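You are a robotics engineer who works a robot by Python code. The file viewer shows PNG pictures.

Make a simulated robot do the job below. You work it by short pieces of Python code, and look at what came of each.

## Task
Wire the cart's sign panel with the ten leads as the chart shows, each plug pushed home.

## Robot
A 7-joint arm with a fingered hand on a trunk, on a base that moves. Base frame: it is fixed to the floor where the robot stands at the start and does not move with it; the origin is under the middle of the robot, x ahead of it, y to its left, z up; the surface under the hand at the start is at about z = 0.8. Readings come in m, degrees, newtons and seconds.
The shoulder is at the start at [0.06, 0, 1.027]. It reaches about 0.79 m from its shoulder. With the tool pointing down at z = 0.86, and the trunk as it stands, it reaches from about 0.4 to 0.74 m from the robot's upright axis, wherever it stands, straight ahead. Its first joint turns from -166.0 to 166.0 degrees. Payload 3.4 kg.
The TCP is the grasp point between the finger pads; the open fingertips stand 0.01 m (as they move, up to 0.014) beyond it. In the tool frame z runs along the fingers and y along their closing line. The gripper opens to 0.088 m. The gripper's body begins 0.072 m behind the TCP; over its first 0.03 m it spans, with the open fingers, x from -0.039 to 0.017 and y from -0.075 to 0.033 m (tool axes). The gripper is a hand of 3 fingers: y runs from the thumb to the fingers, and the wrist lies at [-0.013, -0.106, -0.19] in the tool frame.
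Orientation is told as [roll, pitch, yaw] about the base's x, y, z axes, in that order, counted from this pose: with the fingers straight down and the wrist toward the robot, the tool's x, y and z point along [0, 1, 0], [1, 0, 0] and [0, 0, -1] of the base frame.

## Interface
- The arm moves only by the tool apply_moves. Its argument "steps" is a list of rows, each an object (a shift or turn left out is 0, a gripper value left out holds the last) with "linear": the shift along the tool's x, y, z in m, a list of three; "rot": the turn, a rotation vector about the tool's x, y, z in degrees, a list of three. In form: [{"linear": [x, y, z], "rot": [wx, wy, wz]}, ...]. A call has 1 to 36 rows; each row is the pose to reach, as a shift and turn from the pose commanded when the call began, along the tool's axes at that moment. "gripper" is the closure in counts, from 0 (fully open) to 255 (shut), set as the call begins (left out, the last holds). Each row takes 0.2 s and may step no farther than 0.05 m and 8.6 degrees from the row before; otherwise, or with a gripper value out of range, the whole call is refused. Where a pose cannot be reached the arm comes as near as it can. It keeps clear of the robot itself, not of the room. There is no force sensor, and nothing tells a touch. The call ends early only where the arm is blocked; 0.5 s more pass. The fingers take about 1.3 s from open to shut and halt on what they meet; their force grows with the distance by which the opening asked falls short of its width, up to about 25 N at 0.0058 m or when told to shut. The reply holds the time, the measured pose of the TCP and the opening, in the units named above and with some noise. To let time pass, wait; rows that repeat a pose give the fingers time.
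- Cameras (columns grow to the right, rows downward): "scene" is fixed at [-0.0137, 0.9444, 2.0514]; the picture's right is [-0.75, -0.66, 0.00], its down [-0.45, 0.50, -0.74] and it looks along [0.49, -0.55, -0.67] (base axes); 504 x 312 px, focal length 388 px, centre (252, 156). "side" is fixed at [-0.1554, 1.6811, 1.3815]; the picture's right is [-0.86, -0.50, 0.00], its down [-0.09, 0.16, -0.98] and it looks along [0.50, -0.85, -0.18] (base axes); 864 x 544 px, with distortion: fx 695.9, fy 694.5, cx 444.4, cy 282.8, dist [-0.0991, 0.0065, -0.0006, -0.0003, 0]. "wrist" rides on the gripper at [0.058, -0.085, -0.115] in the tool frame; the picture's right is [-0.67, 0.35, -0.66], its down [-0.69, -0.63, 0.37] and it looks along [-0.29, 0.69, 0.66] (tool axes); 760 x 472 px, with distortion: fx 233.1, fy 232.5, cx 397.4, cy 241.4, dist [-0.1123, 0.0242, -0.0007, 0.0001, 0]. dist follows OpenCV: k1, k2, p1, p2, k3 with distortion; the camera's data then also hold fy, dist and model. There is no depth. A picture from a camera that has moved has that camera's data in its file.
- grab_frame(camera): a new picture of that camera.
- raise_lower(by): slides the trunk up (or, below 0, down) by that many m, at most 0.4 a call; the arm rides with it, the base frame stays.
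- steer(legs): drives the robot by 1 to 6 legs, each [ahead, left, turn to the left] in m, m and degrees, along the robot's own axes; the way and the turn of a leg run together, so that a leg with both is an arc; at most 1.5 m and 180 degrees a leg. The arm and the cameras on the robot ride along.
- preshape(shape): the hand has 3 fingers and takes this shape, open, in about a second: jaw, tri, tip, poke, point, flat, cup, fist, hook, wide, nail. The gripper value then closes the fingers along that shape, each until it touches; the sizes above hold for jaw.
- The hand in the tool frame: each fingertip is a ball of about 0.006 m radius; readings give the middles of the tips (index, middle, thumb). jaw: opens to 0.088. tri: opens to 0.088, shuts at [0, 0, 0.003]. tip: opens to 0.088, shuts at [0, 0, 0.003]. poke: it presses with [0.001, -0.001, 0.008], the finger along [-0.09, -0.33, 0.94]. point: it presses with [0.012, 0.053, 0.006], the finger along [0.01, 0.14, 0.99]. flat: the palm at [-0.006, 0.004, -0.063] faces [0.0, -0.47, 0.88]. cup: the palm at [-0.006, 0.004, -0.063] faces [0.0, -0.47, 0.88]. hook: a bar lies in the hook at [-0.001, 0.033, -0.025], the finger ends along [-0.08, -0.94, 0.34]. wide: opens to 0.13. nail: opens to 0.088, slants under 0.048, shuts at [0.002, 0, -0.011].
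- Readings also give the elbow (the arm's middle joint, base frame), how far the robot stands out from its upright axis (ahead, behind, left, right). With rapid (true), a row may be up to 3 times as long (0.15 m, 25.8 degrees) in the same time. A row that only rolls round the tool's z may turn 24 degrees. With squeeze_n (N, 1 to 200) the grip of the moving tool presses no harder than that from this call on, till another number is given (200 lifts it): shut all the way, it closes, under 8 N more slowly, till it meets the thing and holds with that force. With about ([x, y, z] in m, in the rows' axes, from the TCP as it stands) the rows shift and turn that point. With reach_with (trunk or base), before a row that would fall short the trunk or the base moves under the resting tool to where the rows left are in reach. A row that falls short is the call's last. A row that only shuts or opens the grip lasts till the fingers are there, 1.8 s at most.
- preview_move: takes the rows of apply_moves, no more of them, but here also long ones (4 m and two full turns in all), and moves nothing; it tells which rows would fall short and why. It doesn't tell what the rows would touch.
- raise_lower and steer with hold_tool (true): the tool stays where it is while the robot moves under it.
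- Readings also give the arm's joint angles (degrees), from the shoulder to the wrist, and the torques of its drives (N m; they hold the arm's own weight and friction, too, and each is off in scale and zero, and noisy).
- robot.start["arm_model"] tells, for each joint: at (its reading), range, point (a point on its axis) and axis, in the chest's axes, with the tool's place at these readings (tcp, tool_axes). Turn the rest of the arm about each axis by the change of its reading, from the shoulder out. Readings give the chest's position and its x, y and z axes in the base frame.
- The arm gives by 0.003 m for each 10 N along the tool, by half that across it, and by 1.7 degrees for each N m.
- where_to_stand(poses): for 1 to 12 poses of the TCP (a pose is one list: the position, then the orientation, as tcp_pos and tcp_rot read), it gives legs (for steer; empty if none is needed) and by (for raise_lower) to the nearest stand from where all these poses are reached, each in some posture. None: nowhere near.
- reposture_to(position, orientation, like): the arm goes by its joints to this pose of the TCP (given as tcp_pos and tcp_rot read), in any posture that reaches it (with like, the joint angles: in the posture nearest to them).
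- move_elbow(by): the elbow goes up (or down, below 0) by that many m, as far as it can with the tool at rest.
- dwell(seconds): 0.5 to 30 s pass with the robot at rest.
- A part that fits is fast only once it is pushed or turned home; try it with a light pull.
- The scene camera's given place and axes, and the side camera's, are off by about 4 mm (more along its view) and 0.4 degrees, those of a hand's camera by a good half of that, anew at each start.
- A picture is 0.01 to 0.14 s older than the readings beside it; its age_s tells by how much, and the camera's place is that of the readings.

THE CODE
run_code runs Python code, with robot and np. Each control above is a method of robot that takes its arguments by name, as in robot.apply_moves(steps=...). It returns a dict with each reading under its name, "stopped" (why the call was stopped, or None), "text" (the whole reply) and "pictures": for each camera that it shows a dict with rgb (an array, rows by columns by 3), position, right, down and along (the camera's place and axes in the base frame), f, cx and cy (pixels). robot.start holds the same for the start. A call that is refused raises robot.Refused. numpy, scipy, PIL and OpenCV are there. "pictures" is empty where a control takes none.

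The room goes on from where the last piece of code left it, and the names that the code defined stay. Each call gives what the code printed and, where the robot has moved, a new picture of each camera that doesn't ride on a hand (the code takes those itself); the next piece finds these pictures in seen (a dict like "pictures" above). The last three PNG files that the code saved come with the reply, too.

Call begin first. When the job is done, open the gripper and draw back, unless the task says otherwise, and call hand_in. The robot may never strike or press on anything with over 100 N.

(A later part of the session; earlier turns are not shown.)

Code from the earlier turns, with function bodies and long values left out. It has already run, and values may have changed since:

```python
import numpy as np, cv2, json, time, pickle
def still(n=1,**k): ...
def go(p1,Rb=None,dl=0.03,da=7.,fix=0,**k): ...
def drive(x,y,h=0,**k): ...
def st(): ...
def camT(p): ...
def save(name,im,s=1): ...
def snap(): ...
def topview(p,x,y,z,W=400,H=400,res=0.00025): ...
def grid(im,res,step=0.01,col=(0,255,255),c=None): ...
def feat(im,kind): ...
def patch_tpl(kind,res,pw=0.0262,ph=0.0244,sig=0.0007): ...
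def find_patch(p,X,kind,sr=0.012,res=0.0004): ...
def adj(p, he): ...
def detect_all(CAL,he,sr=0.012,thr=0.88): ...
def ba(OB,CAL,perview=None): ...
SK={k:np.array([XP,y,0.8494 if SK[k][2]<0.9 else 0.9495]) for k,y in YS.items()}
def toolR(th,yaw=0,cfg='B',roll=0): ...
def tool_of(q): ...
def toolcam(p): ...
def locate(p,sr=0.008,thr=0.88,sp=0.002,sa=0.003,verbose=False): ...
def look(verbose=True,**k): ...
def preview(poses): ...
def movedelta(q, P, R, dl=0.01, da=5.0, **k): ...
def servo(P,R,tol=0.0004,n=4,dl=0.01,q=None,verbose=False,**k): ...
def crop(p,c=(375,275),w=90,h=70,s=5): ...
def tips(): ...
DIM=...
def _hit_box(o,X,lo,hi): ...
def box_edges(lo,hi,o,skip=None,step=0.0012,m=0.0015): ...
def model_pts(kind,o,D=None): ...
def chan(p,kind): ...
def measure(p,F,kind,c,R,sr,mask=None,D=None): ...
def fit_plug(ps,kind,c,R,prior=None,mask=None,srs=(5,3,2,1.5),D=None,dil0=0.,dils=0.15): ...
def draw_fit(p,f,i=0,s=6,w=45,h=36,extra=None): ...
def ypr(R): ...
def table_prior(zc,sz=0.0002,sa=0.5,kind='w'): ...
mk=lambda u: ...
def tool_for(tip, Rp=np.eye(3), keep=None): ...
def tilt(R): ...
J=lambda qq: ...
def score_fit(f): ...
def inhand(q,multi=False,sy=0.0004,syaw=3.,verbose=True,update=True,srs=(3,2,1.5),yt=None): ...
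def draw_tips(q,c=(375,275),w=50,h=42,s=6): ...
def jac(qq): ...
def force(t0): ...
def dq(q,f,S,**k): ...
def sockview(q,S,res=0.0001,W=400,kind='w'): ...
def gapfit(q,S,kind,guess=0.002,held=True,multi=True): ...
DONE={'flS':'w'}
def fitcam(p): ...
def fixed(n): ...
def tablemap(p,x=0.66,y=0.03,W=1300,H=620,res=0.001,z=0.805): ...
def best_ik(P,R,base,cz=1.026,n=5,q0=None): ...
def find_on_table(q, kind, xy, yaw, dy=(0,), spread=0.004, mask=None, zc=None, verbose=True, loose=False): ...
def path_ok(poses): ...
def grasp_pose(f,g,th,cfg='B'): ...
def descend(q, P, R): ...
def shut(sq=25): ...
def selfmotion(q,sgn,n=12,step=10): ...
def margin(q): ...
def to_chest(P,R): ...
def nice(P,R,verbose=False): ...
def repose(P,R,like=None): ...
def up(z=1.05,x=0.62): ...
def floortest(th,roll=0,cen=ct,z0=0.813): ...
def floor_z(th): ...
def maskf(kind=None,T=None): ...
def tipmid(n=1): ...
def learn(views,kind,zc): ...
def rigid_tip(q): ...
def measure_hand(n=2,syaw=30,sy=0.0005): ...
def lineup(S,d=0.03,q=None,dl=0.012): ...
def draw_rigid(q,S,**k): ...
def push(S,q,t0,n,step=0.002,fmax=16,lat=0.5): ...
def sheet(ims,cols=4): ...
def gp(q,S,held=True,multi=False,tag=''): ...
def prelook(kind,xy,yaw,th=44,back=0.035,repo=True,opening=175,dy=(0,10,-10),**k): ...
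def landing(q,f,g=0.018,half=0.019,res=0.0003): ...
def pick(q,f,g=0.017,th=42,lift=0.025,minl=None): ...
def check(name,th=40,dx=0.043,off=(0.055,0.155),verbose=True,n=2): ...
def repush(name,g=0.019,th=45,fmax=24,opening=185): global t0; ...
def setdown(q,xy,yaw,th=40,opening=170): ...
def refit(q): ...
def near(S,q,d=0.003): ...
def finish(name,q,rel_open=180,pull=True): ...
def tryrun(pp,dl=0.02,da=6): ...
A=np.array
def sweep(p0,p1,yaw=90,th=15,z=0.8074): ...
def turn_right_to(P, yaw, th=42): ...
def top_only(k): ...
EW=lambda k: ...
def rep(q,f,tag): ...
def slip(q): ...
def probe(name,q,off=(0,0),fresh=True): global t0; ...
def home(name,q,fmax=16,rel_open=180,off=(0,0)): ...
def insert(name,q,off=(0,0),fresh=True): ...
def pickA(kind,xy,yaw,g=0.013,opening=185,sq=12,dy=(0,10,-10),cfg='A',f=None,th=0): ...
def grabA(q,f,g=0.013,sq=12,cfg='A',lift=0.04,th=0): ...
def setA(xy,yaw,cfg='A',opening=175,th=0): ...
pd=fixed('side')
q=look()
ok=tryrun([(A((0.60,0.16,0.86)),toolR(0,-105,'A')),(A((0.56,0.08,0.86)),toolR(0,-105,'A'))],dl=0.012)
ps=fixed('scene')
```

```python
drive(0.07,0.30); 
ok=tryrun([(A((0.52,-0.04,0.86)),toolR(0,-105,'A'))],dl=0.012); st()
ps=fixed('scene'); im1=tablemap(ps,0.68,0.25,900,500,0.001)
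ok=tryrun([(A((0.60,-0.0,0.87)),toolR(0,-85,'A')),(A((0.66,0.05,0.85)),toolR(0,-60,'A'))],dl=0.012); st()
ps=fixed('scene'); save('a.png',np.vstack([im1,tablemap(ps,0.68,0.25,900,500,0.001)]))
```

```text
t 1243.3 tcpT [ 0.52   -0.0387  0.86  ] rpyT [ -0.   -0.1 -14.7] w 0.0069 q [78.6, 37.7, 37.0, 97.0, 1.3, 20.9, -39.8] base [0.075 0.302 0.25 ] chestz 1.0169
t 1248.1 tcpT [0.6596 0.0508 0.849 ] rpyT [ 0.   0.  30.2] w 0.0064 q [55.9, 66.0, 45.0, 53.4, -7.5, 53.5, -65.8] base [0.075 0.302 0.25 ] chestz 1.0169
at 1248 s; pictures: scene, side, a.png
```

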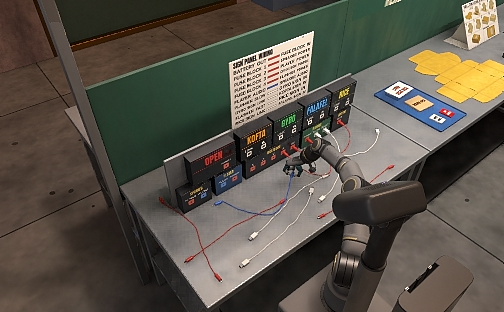

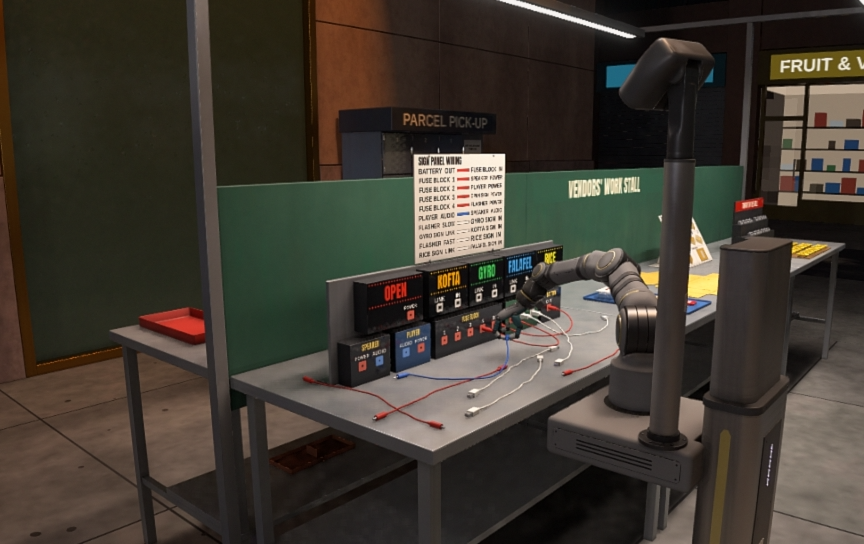

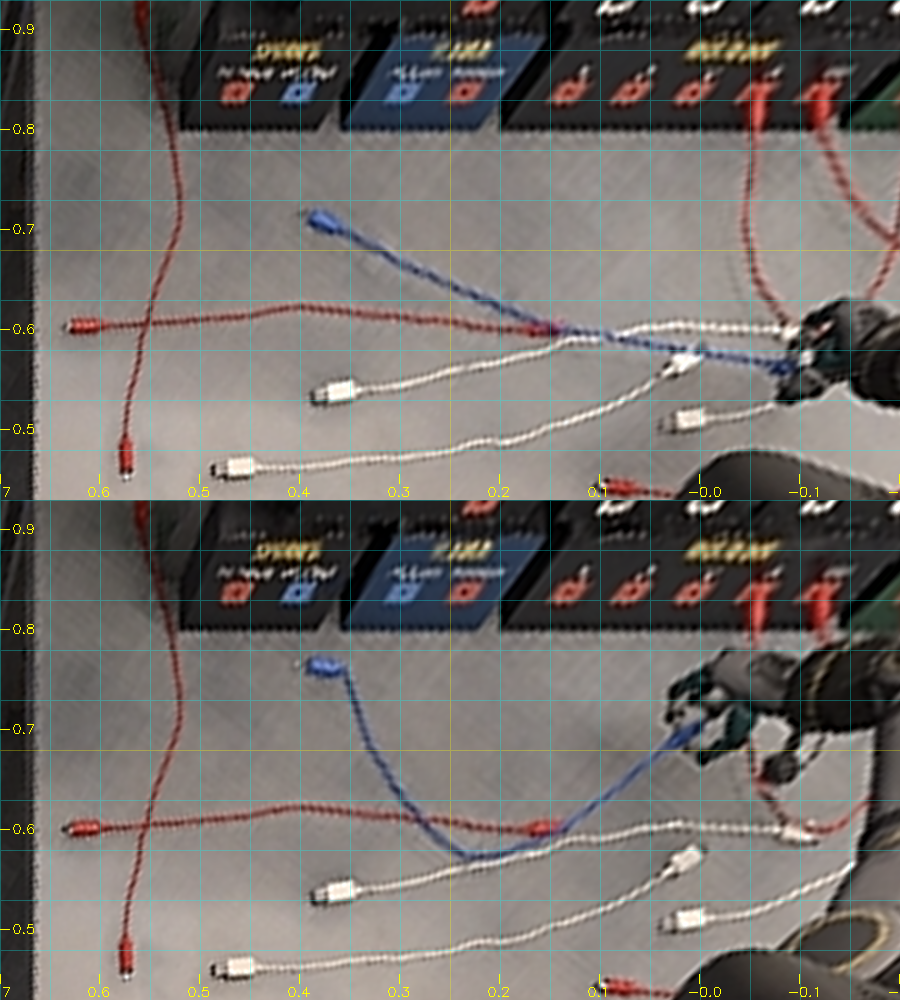

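```python
ok=tryrun([(A((0.62,0.0,0.845)),toolR(0,-85,'A')),(A((0.645,0.015,0.835)),toolR(0,-85,'A'))],dl=0.008); st()
ps=fixed('scene'); save('a.png',tablemap(ps,0.68,0.25,900,500,0.001)); q=look(); save('b.png',q['rgb'],1.5)
```

```text
t 1252.0 tcpT [0.6442 0.0144 0.8333] rpyT [-0.2  0.2  4.9] w 0.0064 q [58.4, 56.8, 35.8, 69.3, -5.1, 32.8, -45.1] base [0.075 0.302 0.25 ] chestz 1.0169
loc ['f1', 'f2', 'f3', 'kI', 'gL', 'gI'] rms 0.07 dP [ 0.1  0.9 -1.1] dR [-0.1  -0.04  0.01]
at 1252 s; pictures: scene, side, a.png, b.png
```

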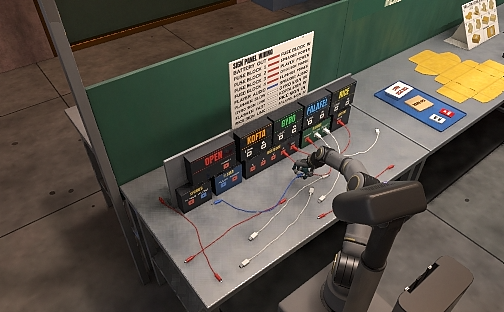

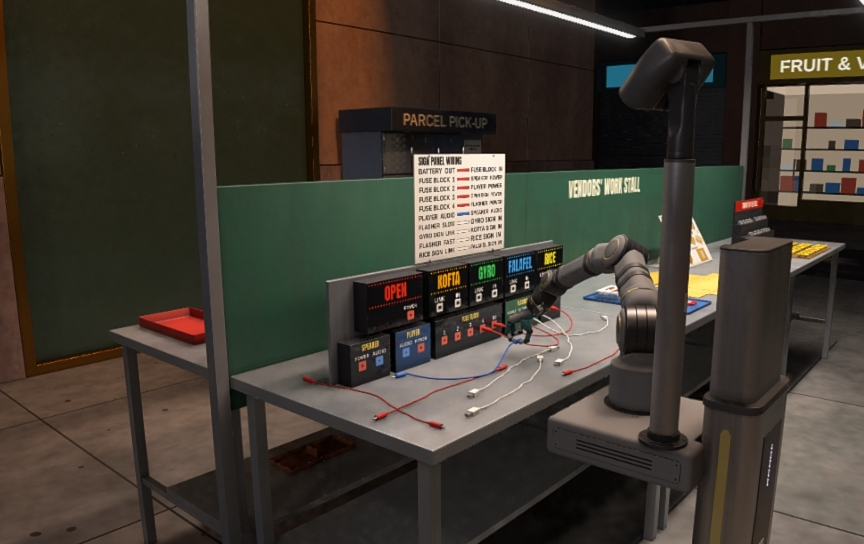

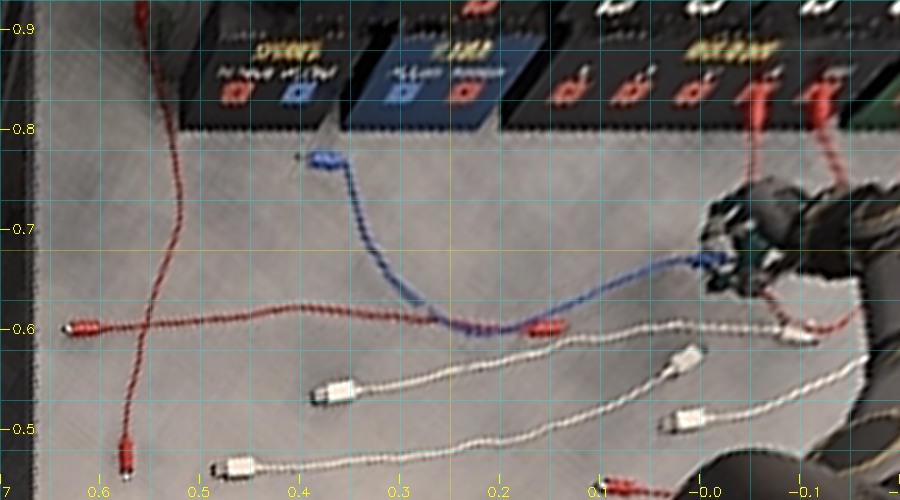

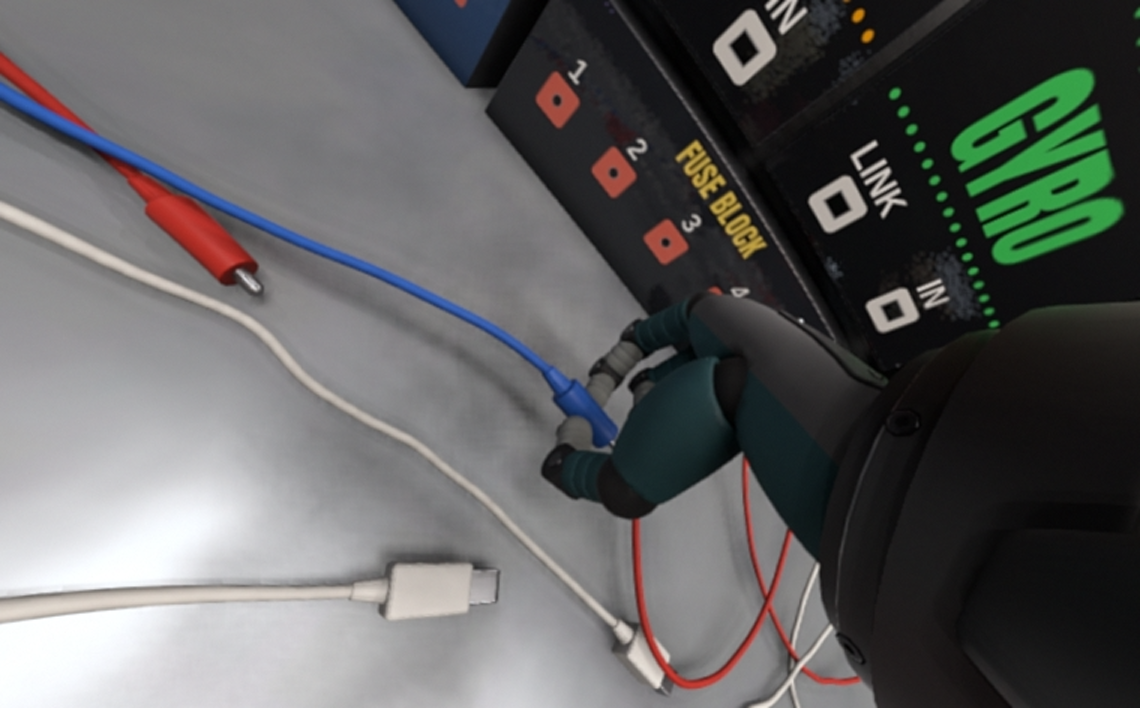

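```python
ok=tryrun([(A((0.58,0.0,0.87)),toolR(0,-100,'A')),(A((0.52,-0.07,0.87)),toolR(0,-110,'A'))],dl=0.012)
ps=fixed('scene'); im1=tablemap(ps,0.68,0.25,900,500,0.001)
ok=tryrun([(A((0.58,-0.03,0.87)),toolR(0,-115,'A')),(A((0.64,0.02,0.84)),toolR(0,-110,'A'))],dl=0.01); st()
ps=fixed('scene'); save('a.png',np.vstack([im1,tablemap(ps,0.68,0.25,900,500,0.001)]))
```

```text
t 1261.3 tcpT [0.6404 0.0198 0.8393] rpyT [  0.    0.4 -20.3] w 0.0067 q [43.2, 44.6, 14.8, 81.5, -3.5, 19.1, -12.6] base [0.075 0.302 0.25 ] chestz 1.0169
at 1261 s; pictures: scene, side, a.png
```

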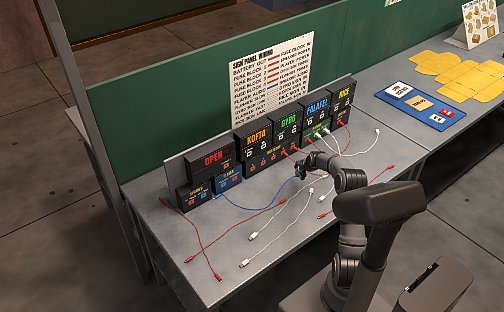

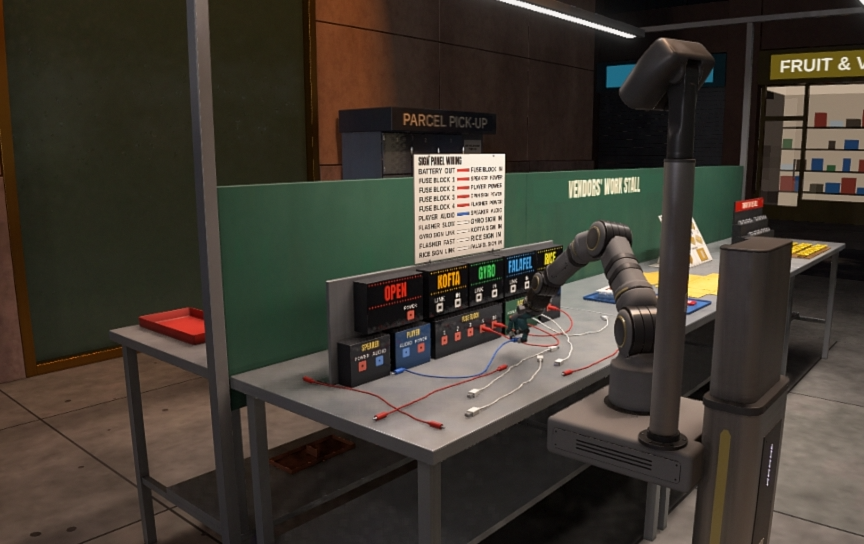

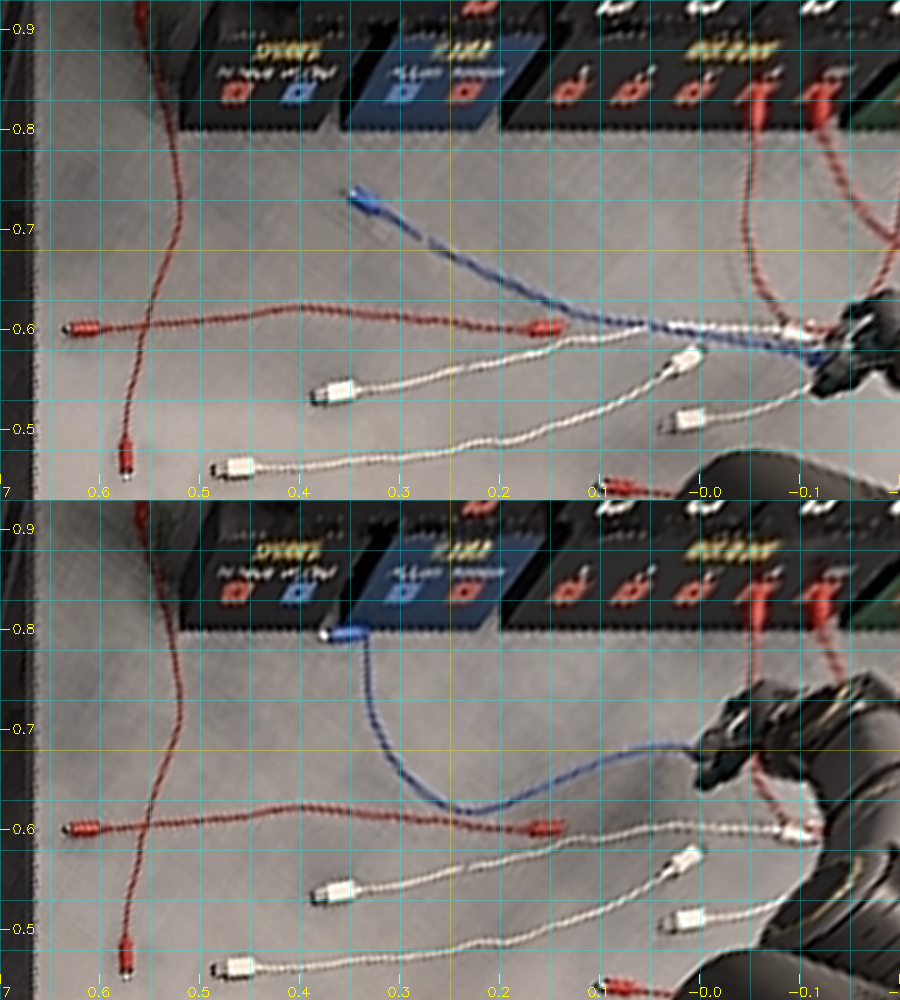

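```python
go((0.60,0.04,0.885),toolR(0,-125,'A'),dl=0.012)
drive(-0.10,0.35); drive(-0.25,0.37); st()
ps=fixed('scene'); im1=tablemap(ps,0.58,0.2,900,600,0.001); save('a.png',im1)
```

```text
t 1267.4 tcpT [0.2747 0.109  0.8844] rpyT [  0.2   0.  -35.2] w 0.0067 q [27.1, 29.0, -3.4, 96.9, -5.0, 17.3, 9.8] base [-0.249  0.376 -0.15 ] chestz 1.016
at 1268 s; pictures: scene, side, a.png
```

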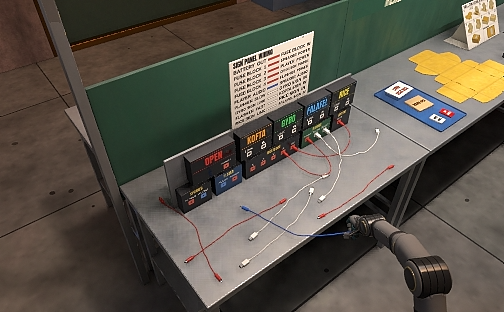

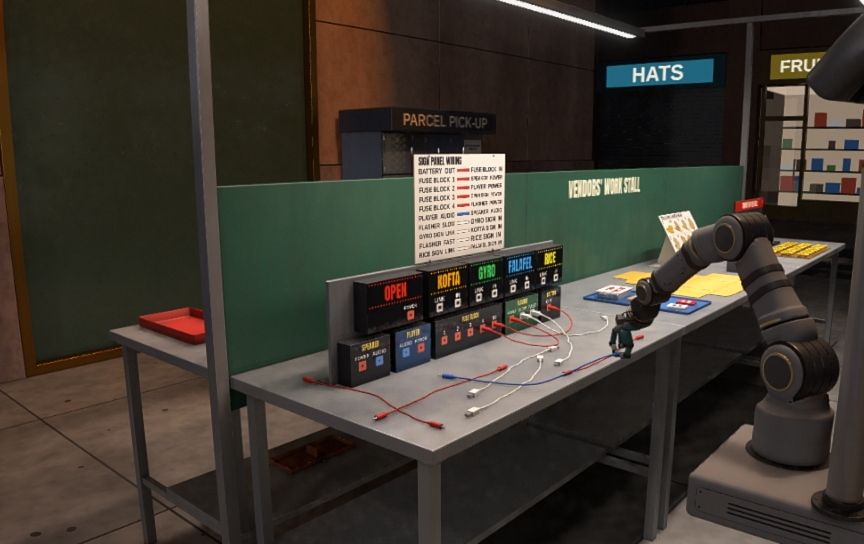

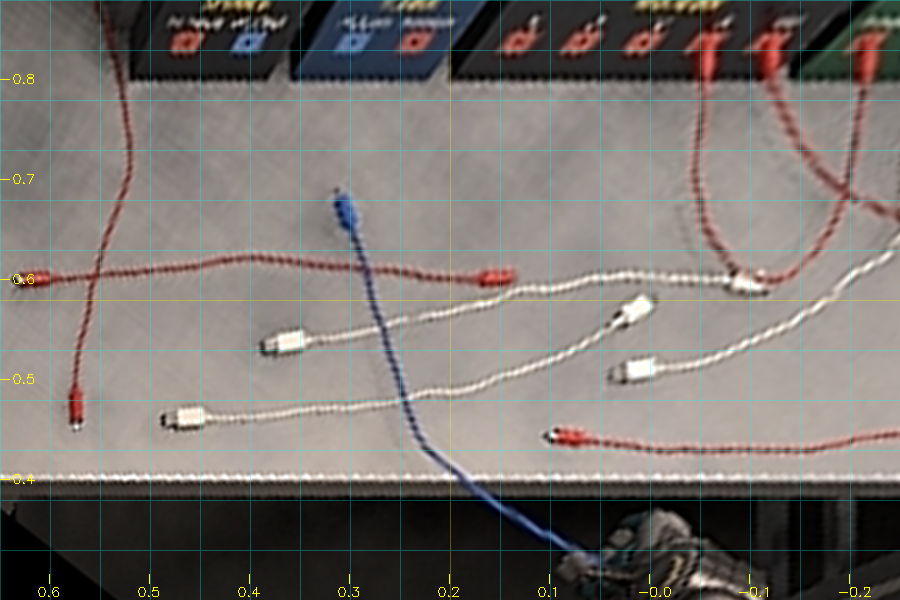

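```python
go((0.275,0.109,0.92),toolR(0,-125,'A'),dl=0.012)
drive(-0.17,0.27); drive(-0.06,0.16); st()
ps=fixed('scene'); im1=tablemap(ps,0.58,0.1,900,450,0.001)
ok=tryrun([(A((0.48,-0.115,0.85)),toolR(0,-110,'A'))],dl=0.01); st()
ps=fixed('scene'); save('a.png',np.vstack([im1,tablemap(ps,0.58,0.1,900,450,0.001)]))
q=look(); save('b.png',grid(topview(q,0.48,-0.115,0.803,600,600,0.0005),0.0005,0.02))
```

```text
t 1272.1 tcpT [ 0.4651 -0.1087  0.9202] rpyT [  0.2   0.  -35.1] w 0.0067 q [27.5, 25.5, -2.9, 94.9, -4.6, 22.8, 8.9] base [-0.061  0.155 -0.35 ] chestz 1.0162
t 1274.9 tcpT [ 0.479  -0.1158  0.8512] rpyT [  0.1  -0.2 -20.2] w 0.0067 q [45.1, 37.7, 15.4, 91.5, 0.5, 15.6, -16.2] base [-0.061  0.156 -0.35 ] chestz 1.0163
loc ['faL', 'faI'] rms 0.00 dP [ 0.3  0.9 -0.2] dR [0.02 0.01 0.04]
at 1276 s; pictures: scene, side, a.png, b.png
```

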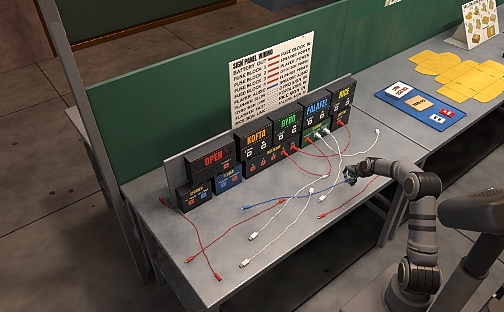

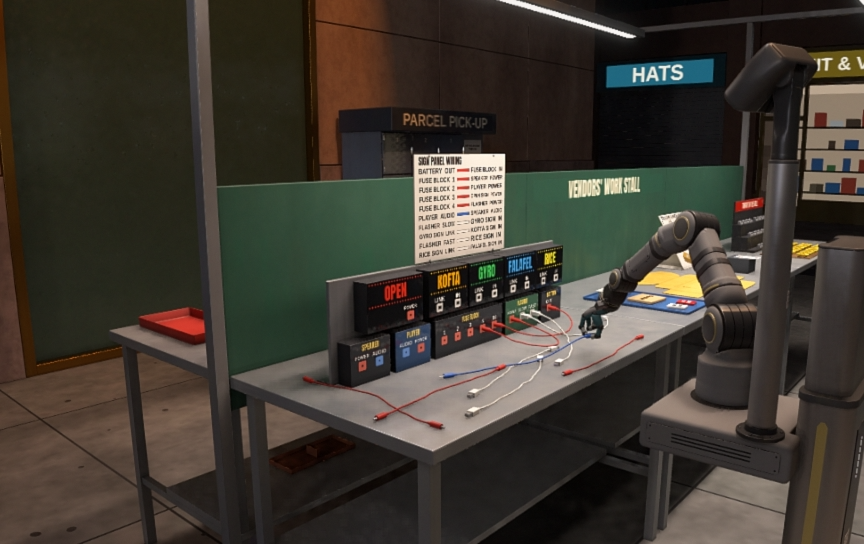

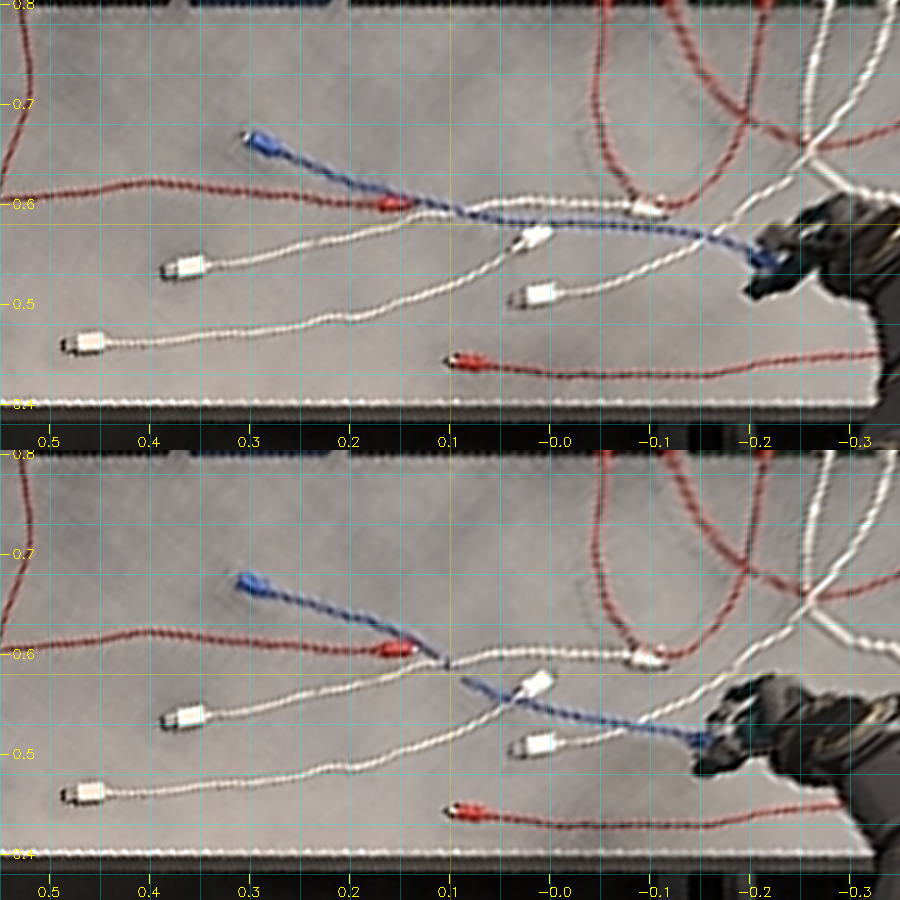

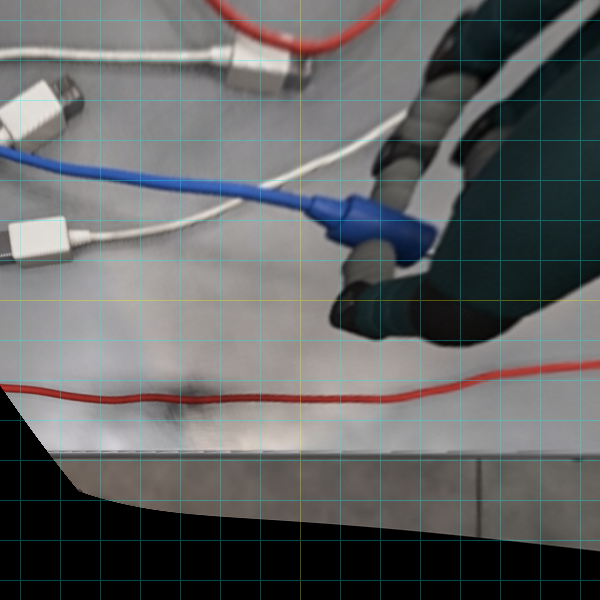

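```python
setA((0.482,-0.125),-110); up(1.0); drive(0.05,0.36)
ps=fixed('scene'); save('a.png',tablemap(ps,0.58,0.2,900,450,0.001)); st()
```

```text
t 1288.1 tcpT [0.5951 0.0822 1.0017] rpyT [  0.3   0.  -19.6] w 0.0274 q [45.6, 27.9, 15.9, 76.6, 1.7, 40.3, -14.6] base [0.05  0.359 0.15 ] chestz 1.0167
at 1288 s; pictures: scene, side, a.png
```

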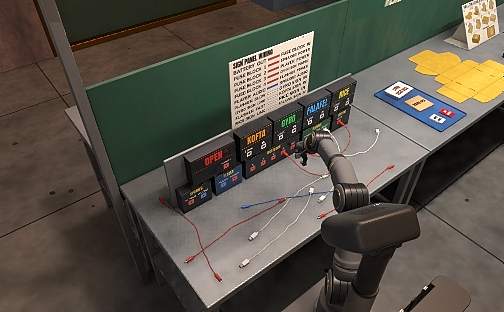

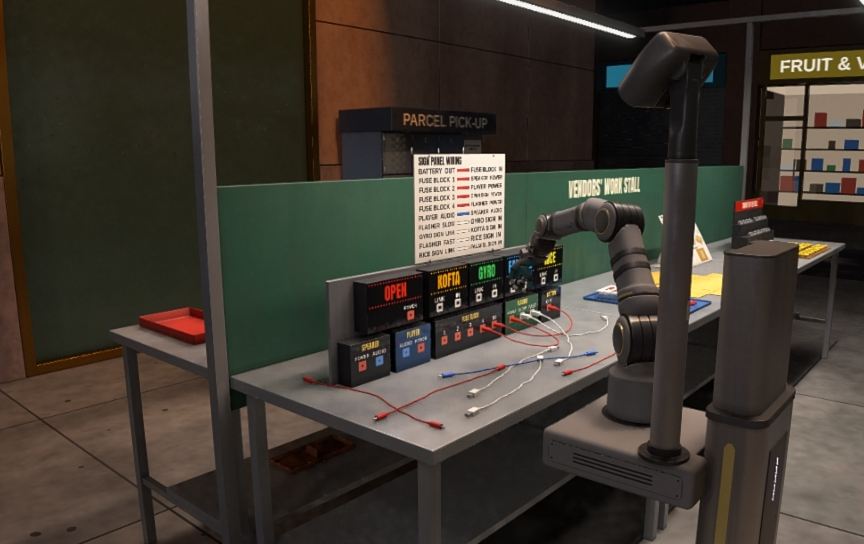

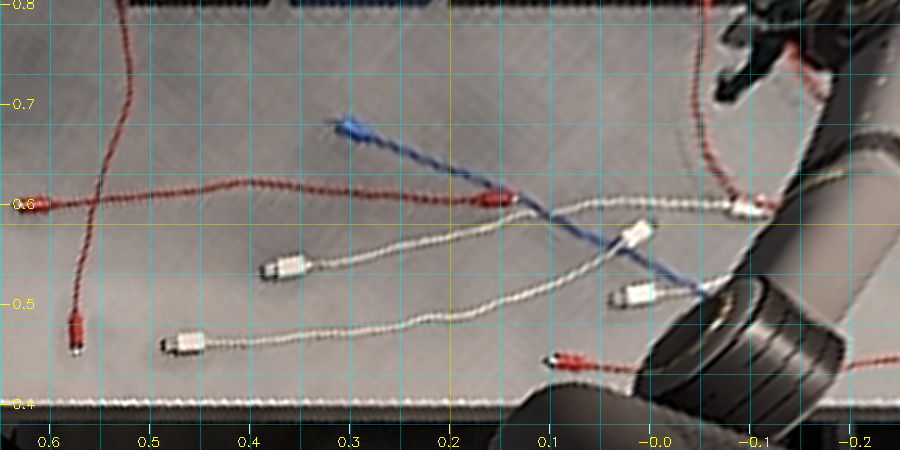

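```python
drive(0.09,0.33)
q,f=prelook('b',(0.677,0.30),70,th=42,opening=190)
save('a.png',landing(q,f,0.018,0.015))
```

```text
loc ['spkP', 'spkA', 'plA', 'plP', 'open', 'f1', 'f2', 'f3', 'kL', 'kI'] rms 0.10 dP [1.5 0.6 0.8] dR [-0.04  0.02  0.07]
t 1294.3 tcpT [0.656  0.3053 0.8238] rpyT [ 41.5   0.  -19.9] w 0.0214 q [38.1, 40.0, 22.6, 110.7, 110.4, 23.2, -95.1] base [0.089 0.33  0.25 ] chestz 1.0167
 on table: mid [0.6756 0.298  0.8053] ypr [65.7  0.7 -0. ] n 70 70 rms 0.11
at 1294 s; pictures: scene, side, a.png
```

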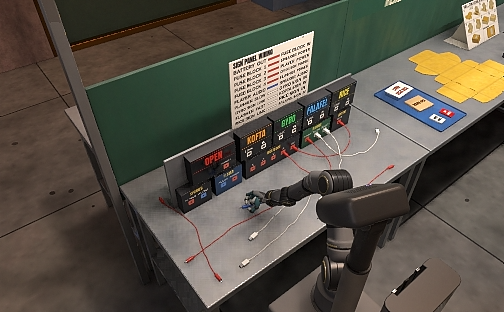

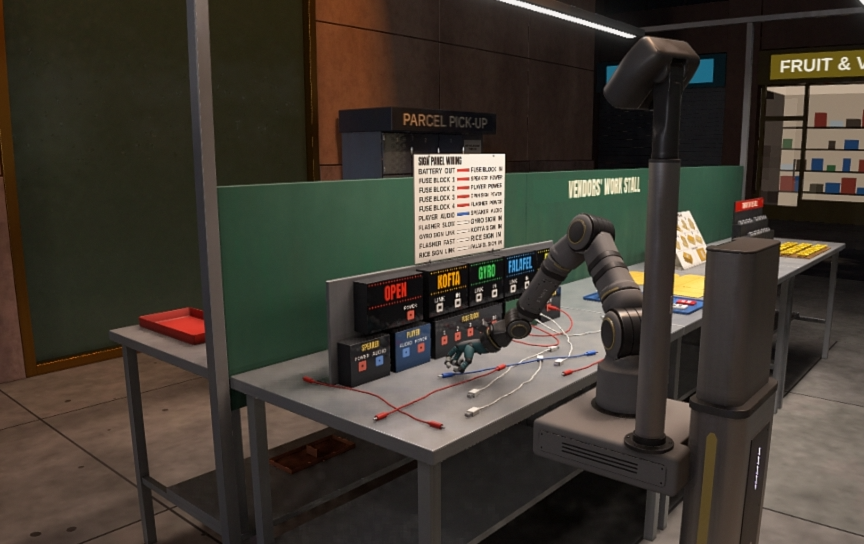

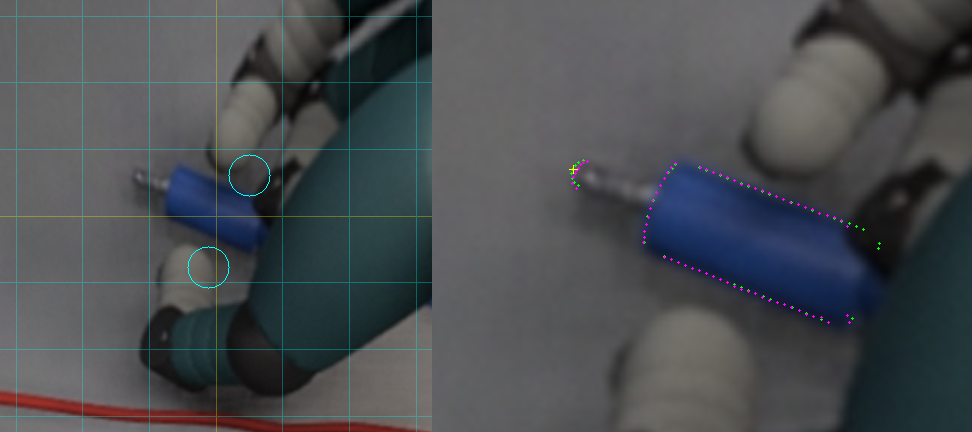

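```python
q,f,ims=pick(q,f,g=0.018,th=42)
save('a.png',np.hstack(ims))
if f['inl']>35:
    ok=tryrun([(A((0.70,0.32,0.90)),toolR(42,60))],dl=0.012)
    drive(0.10,0.48); ok=tryrun([(A((0.72,0.52,0.88)),toolR(42,40))],dl=0.012); st()
    ps=fixed('scene'); save('b.png',tablemap(ps,0.62,0.25,900,450,0.001))
```

```text
at grasp, off by [-0.1 -0.4  0.3] 7
 on table: mid [0.6717 0.2995 0.8055] ypr [64.1 -0.3  0. ] n 61 59 rms 0.18
 plug tip [0.6835 0.3249 0.8302] ypr [65.5  1.   0.1] grip [  1.3  -3.4 -10.8] n 58 58 rms 0.13 dil -0.02
 width 0.0052 tips [  3.    6.  -10.5   2.6 -14.2 -12.6] pinch in plug frame [-17.4   0.7   1.6]
t 1312.2 tcpT [0.7202 0.5204 0.8808] rpyT [ 42.    0.2 -50. ] w 0.0039 q [-38.5, 36.1, -39.2, 109.8, 164.9, 11.2, -83.5] base [ 0.102  0.478 -0.05 ] chestz 1.0174
at 1312 s; pictures: scene, side, a.png, b.png
```

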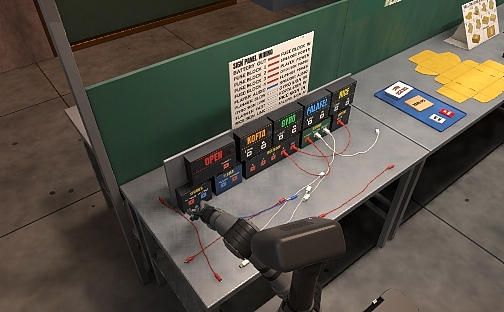

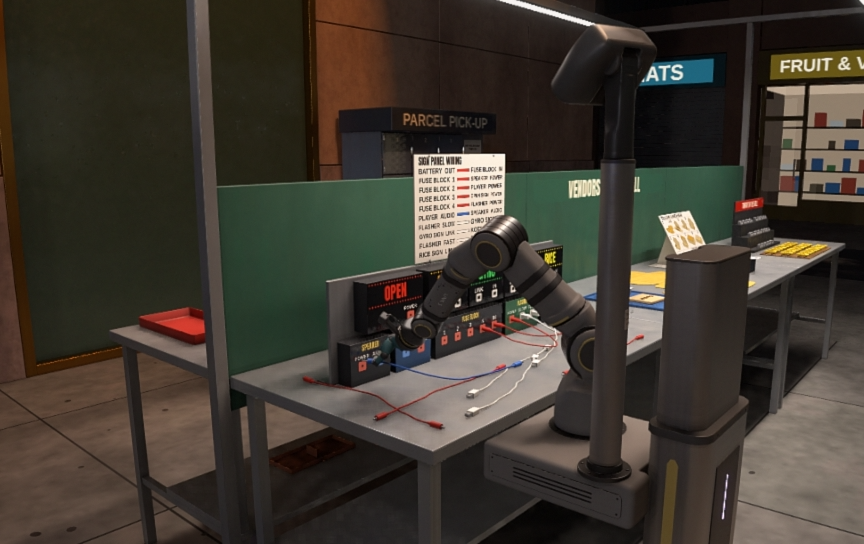

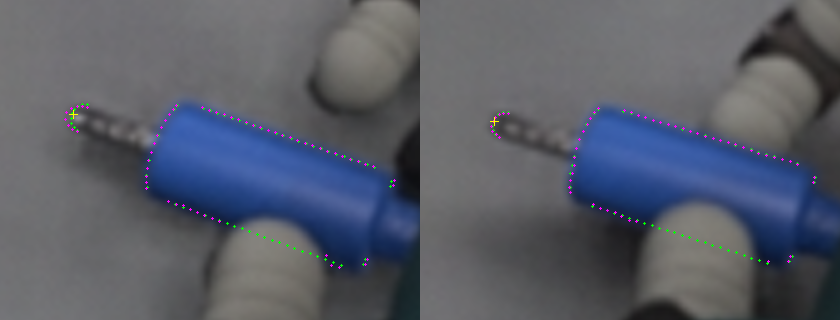

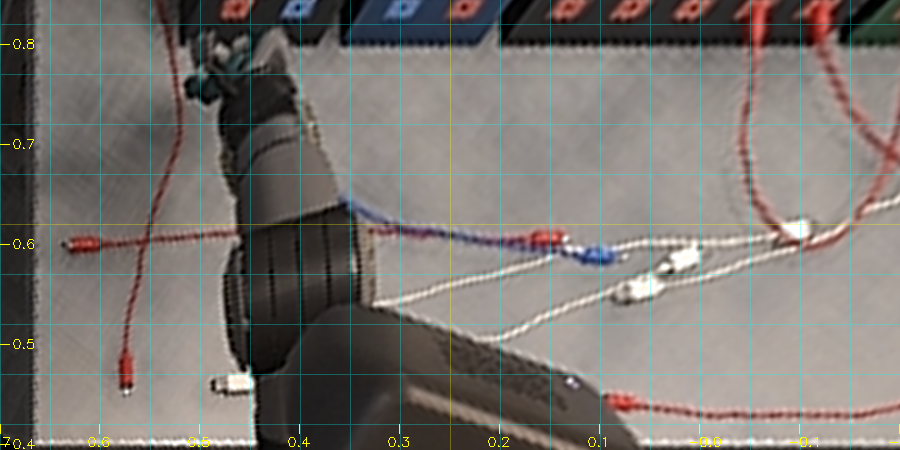

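```python
S=SK['spkA']
ok=tryrun([(A((0.68,0.50,0.90)),toolR(42,20)),(A((0.69,0.44,0.89)),toolR(42,0))],dl=0.012); st()
if ok:
    drive(0.11,0.53); ok=tryrun([(A((0.71,S[1],0.88)),toolR(42,0))],dl=0.012); st()
    q,f=measure_hand(1); ims=[draw_fit(f['p'],f,s=5,w=42,h=32)]
    q,f=lineup(S,0.03,q); ims+= [draw_fit(f['p'],f,s=5,w=42,h=32),sockview(q,S,W=320,kind='b')]; st()
    save('a.png',np.hstack(ims)); save('b.png',q['rgb'],1.3)
```

```text
t 1315.3 tcpT [0.6903 0.442  0.8902] rpyT [ 42.1  -0.1 -90. ] w 0.0039 q [-57.8, 48.7, -59.9, 106.6, 156.5, -19.2, -35.8] base [ 0.102  0.478 -0.05 ] chestz 1.0171
t 1318.4 tcpT [0.7092 0.4188 0.8804] rpyT [ 42.1  -0.1 -90. ] w 0.0039 q [-41.8, 47.1, -53.3, 104.8, 139.8, -12.1, -27.5] base [ 0.108  0.529 -0.15 ] chestz 1.0173
 plug tip [0.7377 0.4226 0.8894] ypr [ 0.8 -4.5 -0.1] grip [ 0.4 -3.9 -8.3] n 54 49 rms 0.23 dil 0.02
 plug tip [0.7708 0.4198 0.8515] ypr [ 1.7 -3.5 -0. ] grip [ 0.5 -4.  -8.2] n 57 57 rms 0.14 dil 0.00
 tilt 33.9 rpy [ 33.9   0.  -92.6] tips [ 0.0032  0.0049 -0.0098  0.0031 -0.014  -0.0106]
t 1322.0 tcpT [0.7432 0.4142 0.8422] rpyT [ 37.6  -0.5 -91. ] w 0.0039 q [-28.7, 52.6, -40.2, 90.7, 141.8, -20.4, -33.2] base [ 0.108  0.529 -0.15 ] chestz 1.0173
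at 1322 s; pictures: scene, side, a.png, b.png
```

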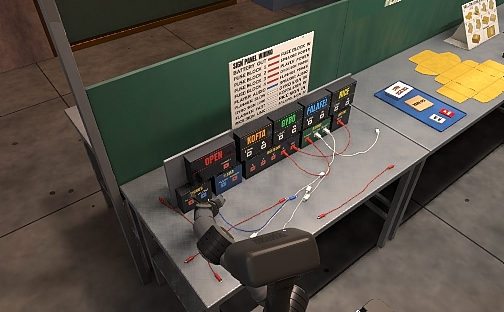

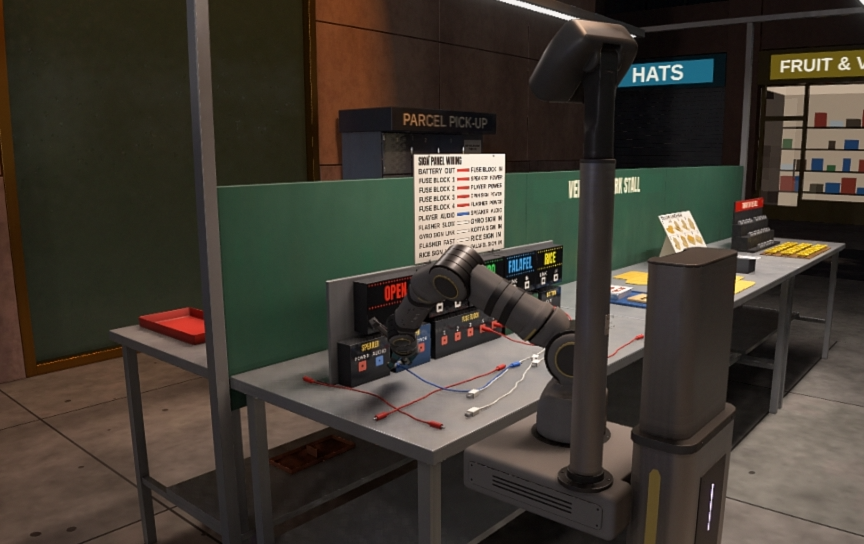

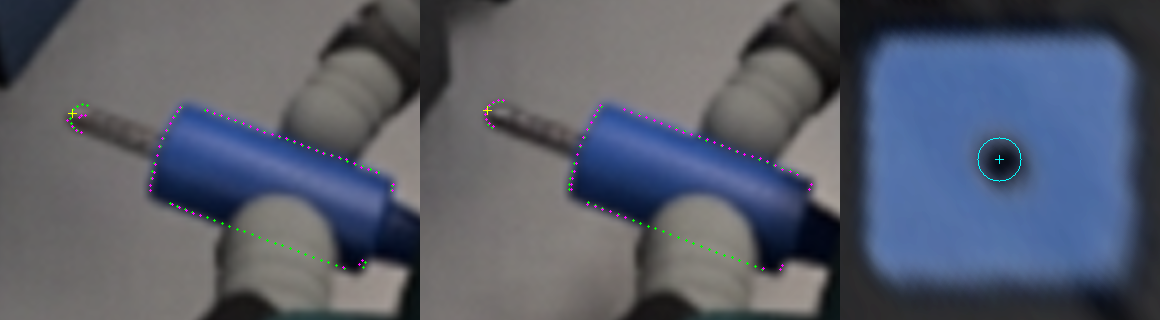

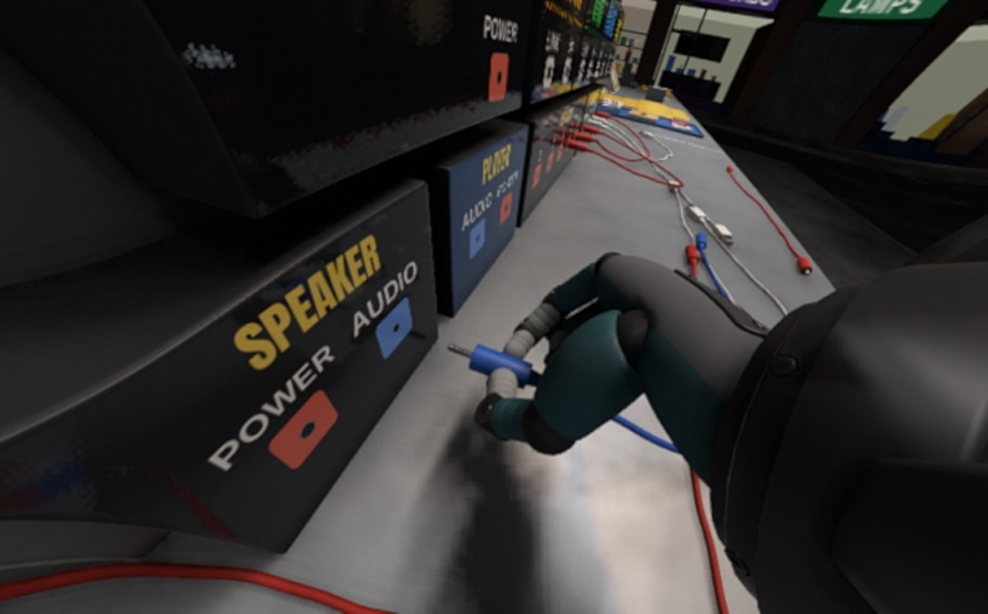

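```python
q,f=lineup(S,0.025,q)
ok,q,ims=insert('spkA',q); save('a.png',np.hstack(ims)); st()
```

```text
plug tip [0.7767 0.4195 0.8502] ypr [-0.  -0.8  0.3] grip [ 0.4 -4.  -8. ] n 55 55 rms 0.17 dil -0.01
 tilt 33.5 rpy [ 33.5   0.  -92.6] tips [ 0.0032  0.0049 -0.0098  0.0031 -0.014  -0.0106]
 refit: side shift 0.21 mm, along sight -0.22 46
 near [-3.4 -0.2  0. ] ['spkP', 'plA']
 probe (-1.4 0.4 -1.0):-0 (-1.0 -0.2 0.0):-1 (-0.1 -0.1 -0.3):1 (1.4 0.7 0.6):0 (2.1 0.5 0.0):1 (3.3 0.0 0.9):3 | slip [-0.2  0.1 -0.1] [-0.  -0.7  0.4] 44 ['spkP']
 depth:force 5.2:4 6.6:3 7.5:4 9.1:8 9.8:10 11.5:10 11.1:10 16.5:11 16.7:15 lat [-0.  -0.3] [15.4 -3.5 -0.9]
 gap -0.33 [-1.2 -0.7  0. ] 34 31
 pull [-4.1 -0.7 -0.7] gap 0.15 31; push [15.  -3.3 -1.3] gap 0.08 29; released: gap 12.95 [-0.7 -0.1 -0. ] 40 40 1
spkA gap [-0.18, -0.28] [ 0.2  0.  -0. ] 55 53 ['open']
HOME
t 1372.9 tcpT [0.7563 0.3525 0.8834] rpyT [ 40.   -0.2 -89.8] w 0.0264 q [-13.1, 45.6, -30.4, 87.7, 128.4, -19.1, -33.1] base [ 0.108  0.529 -0.15 ] chestz 1.0176
at 1373 s; pictures: scene, side, a.png
```

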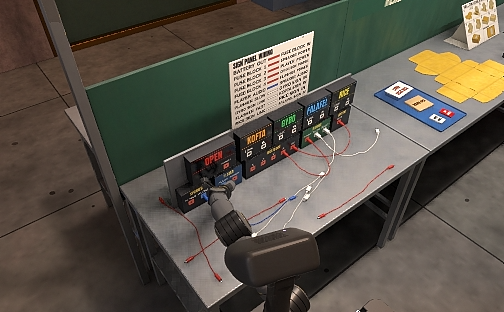

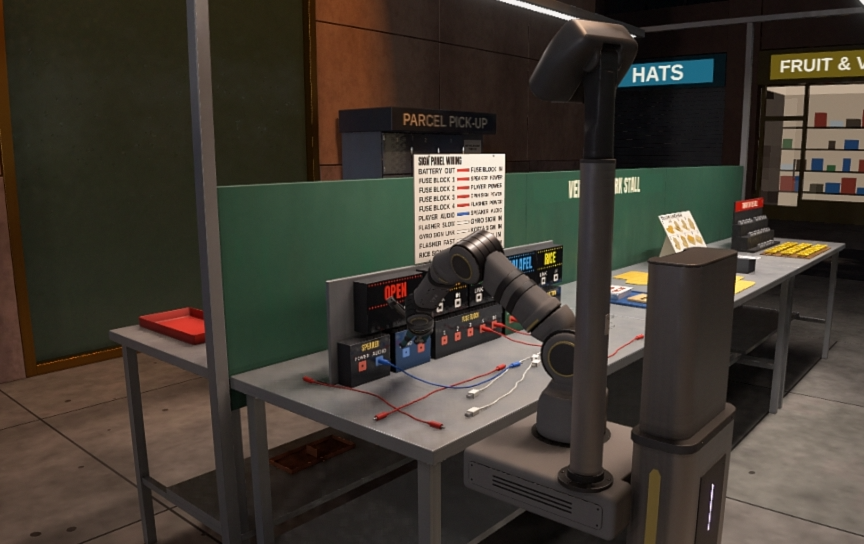

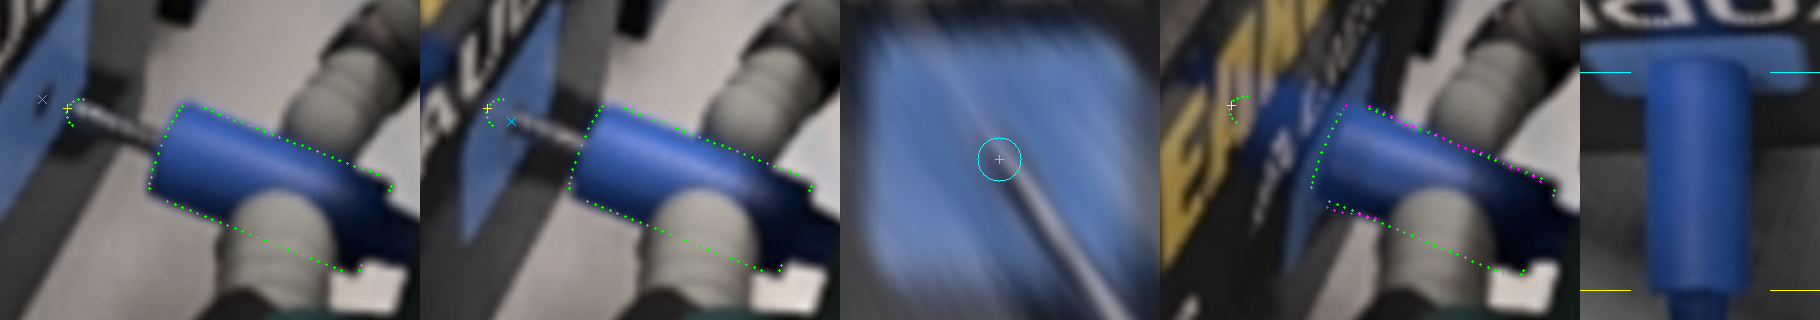

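```python
up(1.0,0.62); drive(0.05,0.30)
R=toolR(0,-90,'A'); repose(A((0.58,0.10,1.0)),R); st()
q=look(); save('a.png',grid(topview(q,0.58,0.12,0.803,900,600,0.0005),0.0005,0.02))
```

```text
t 1379.7 tcpT [0.5794 0.1007 0.9995] rpyT [-0.1  0.   0.1] w 0.0265 q [29.4, 18.3, -1.6, 89.6, 27.8, 42.4, -46.4] base [ 0.052  0.302 -0.05 ] chestz 1.0169
loc ['plA', 'plP', 'open', 'f1', 'f2', 'f3', 'kL', 'kI'] rms 0.04 dP [-0.5  0.7 -0.2] dR [-0.11 -0.    0.02]
at 1380 s; pictures: scene, side, a.png
```

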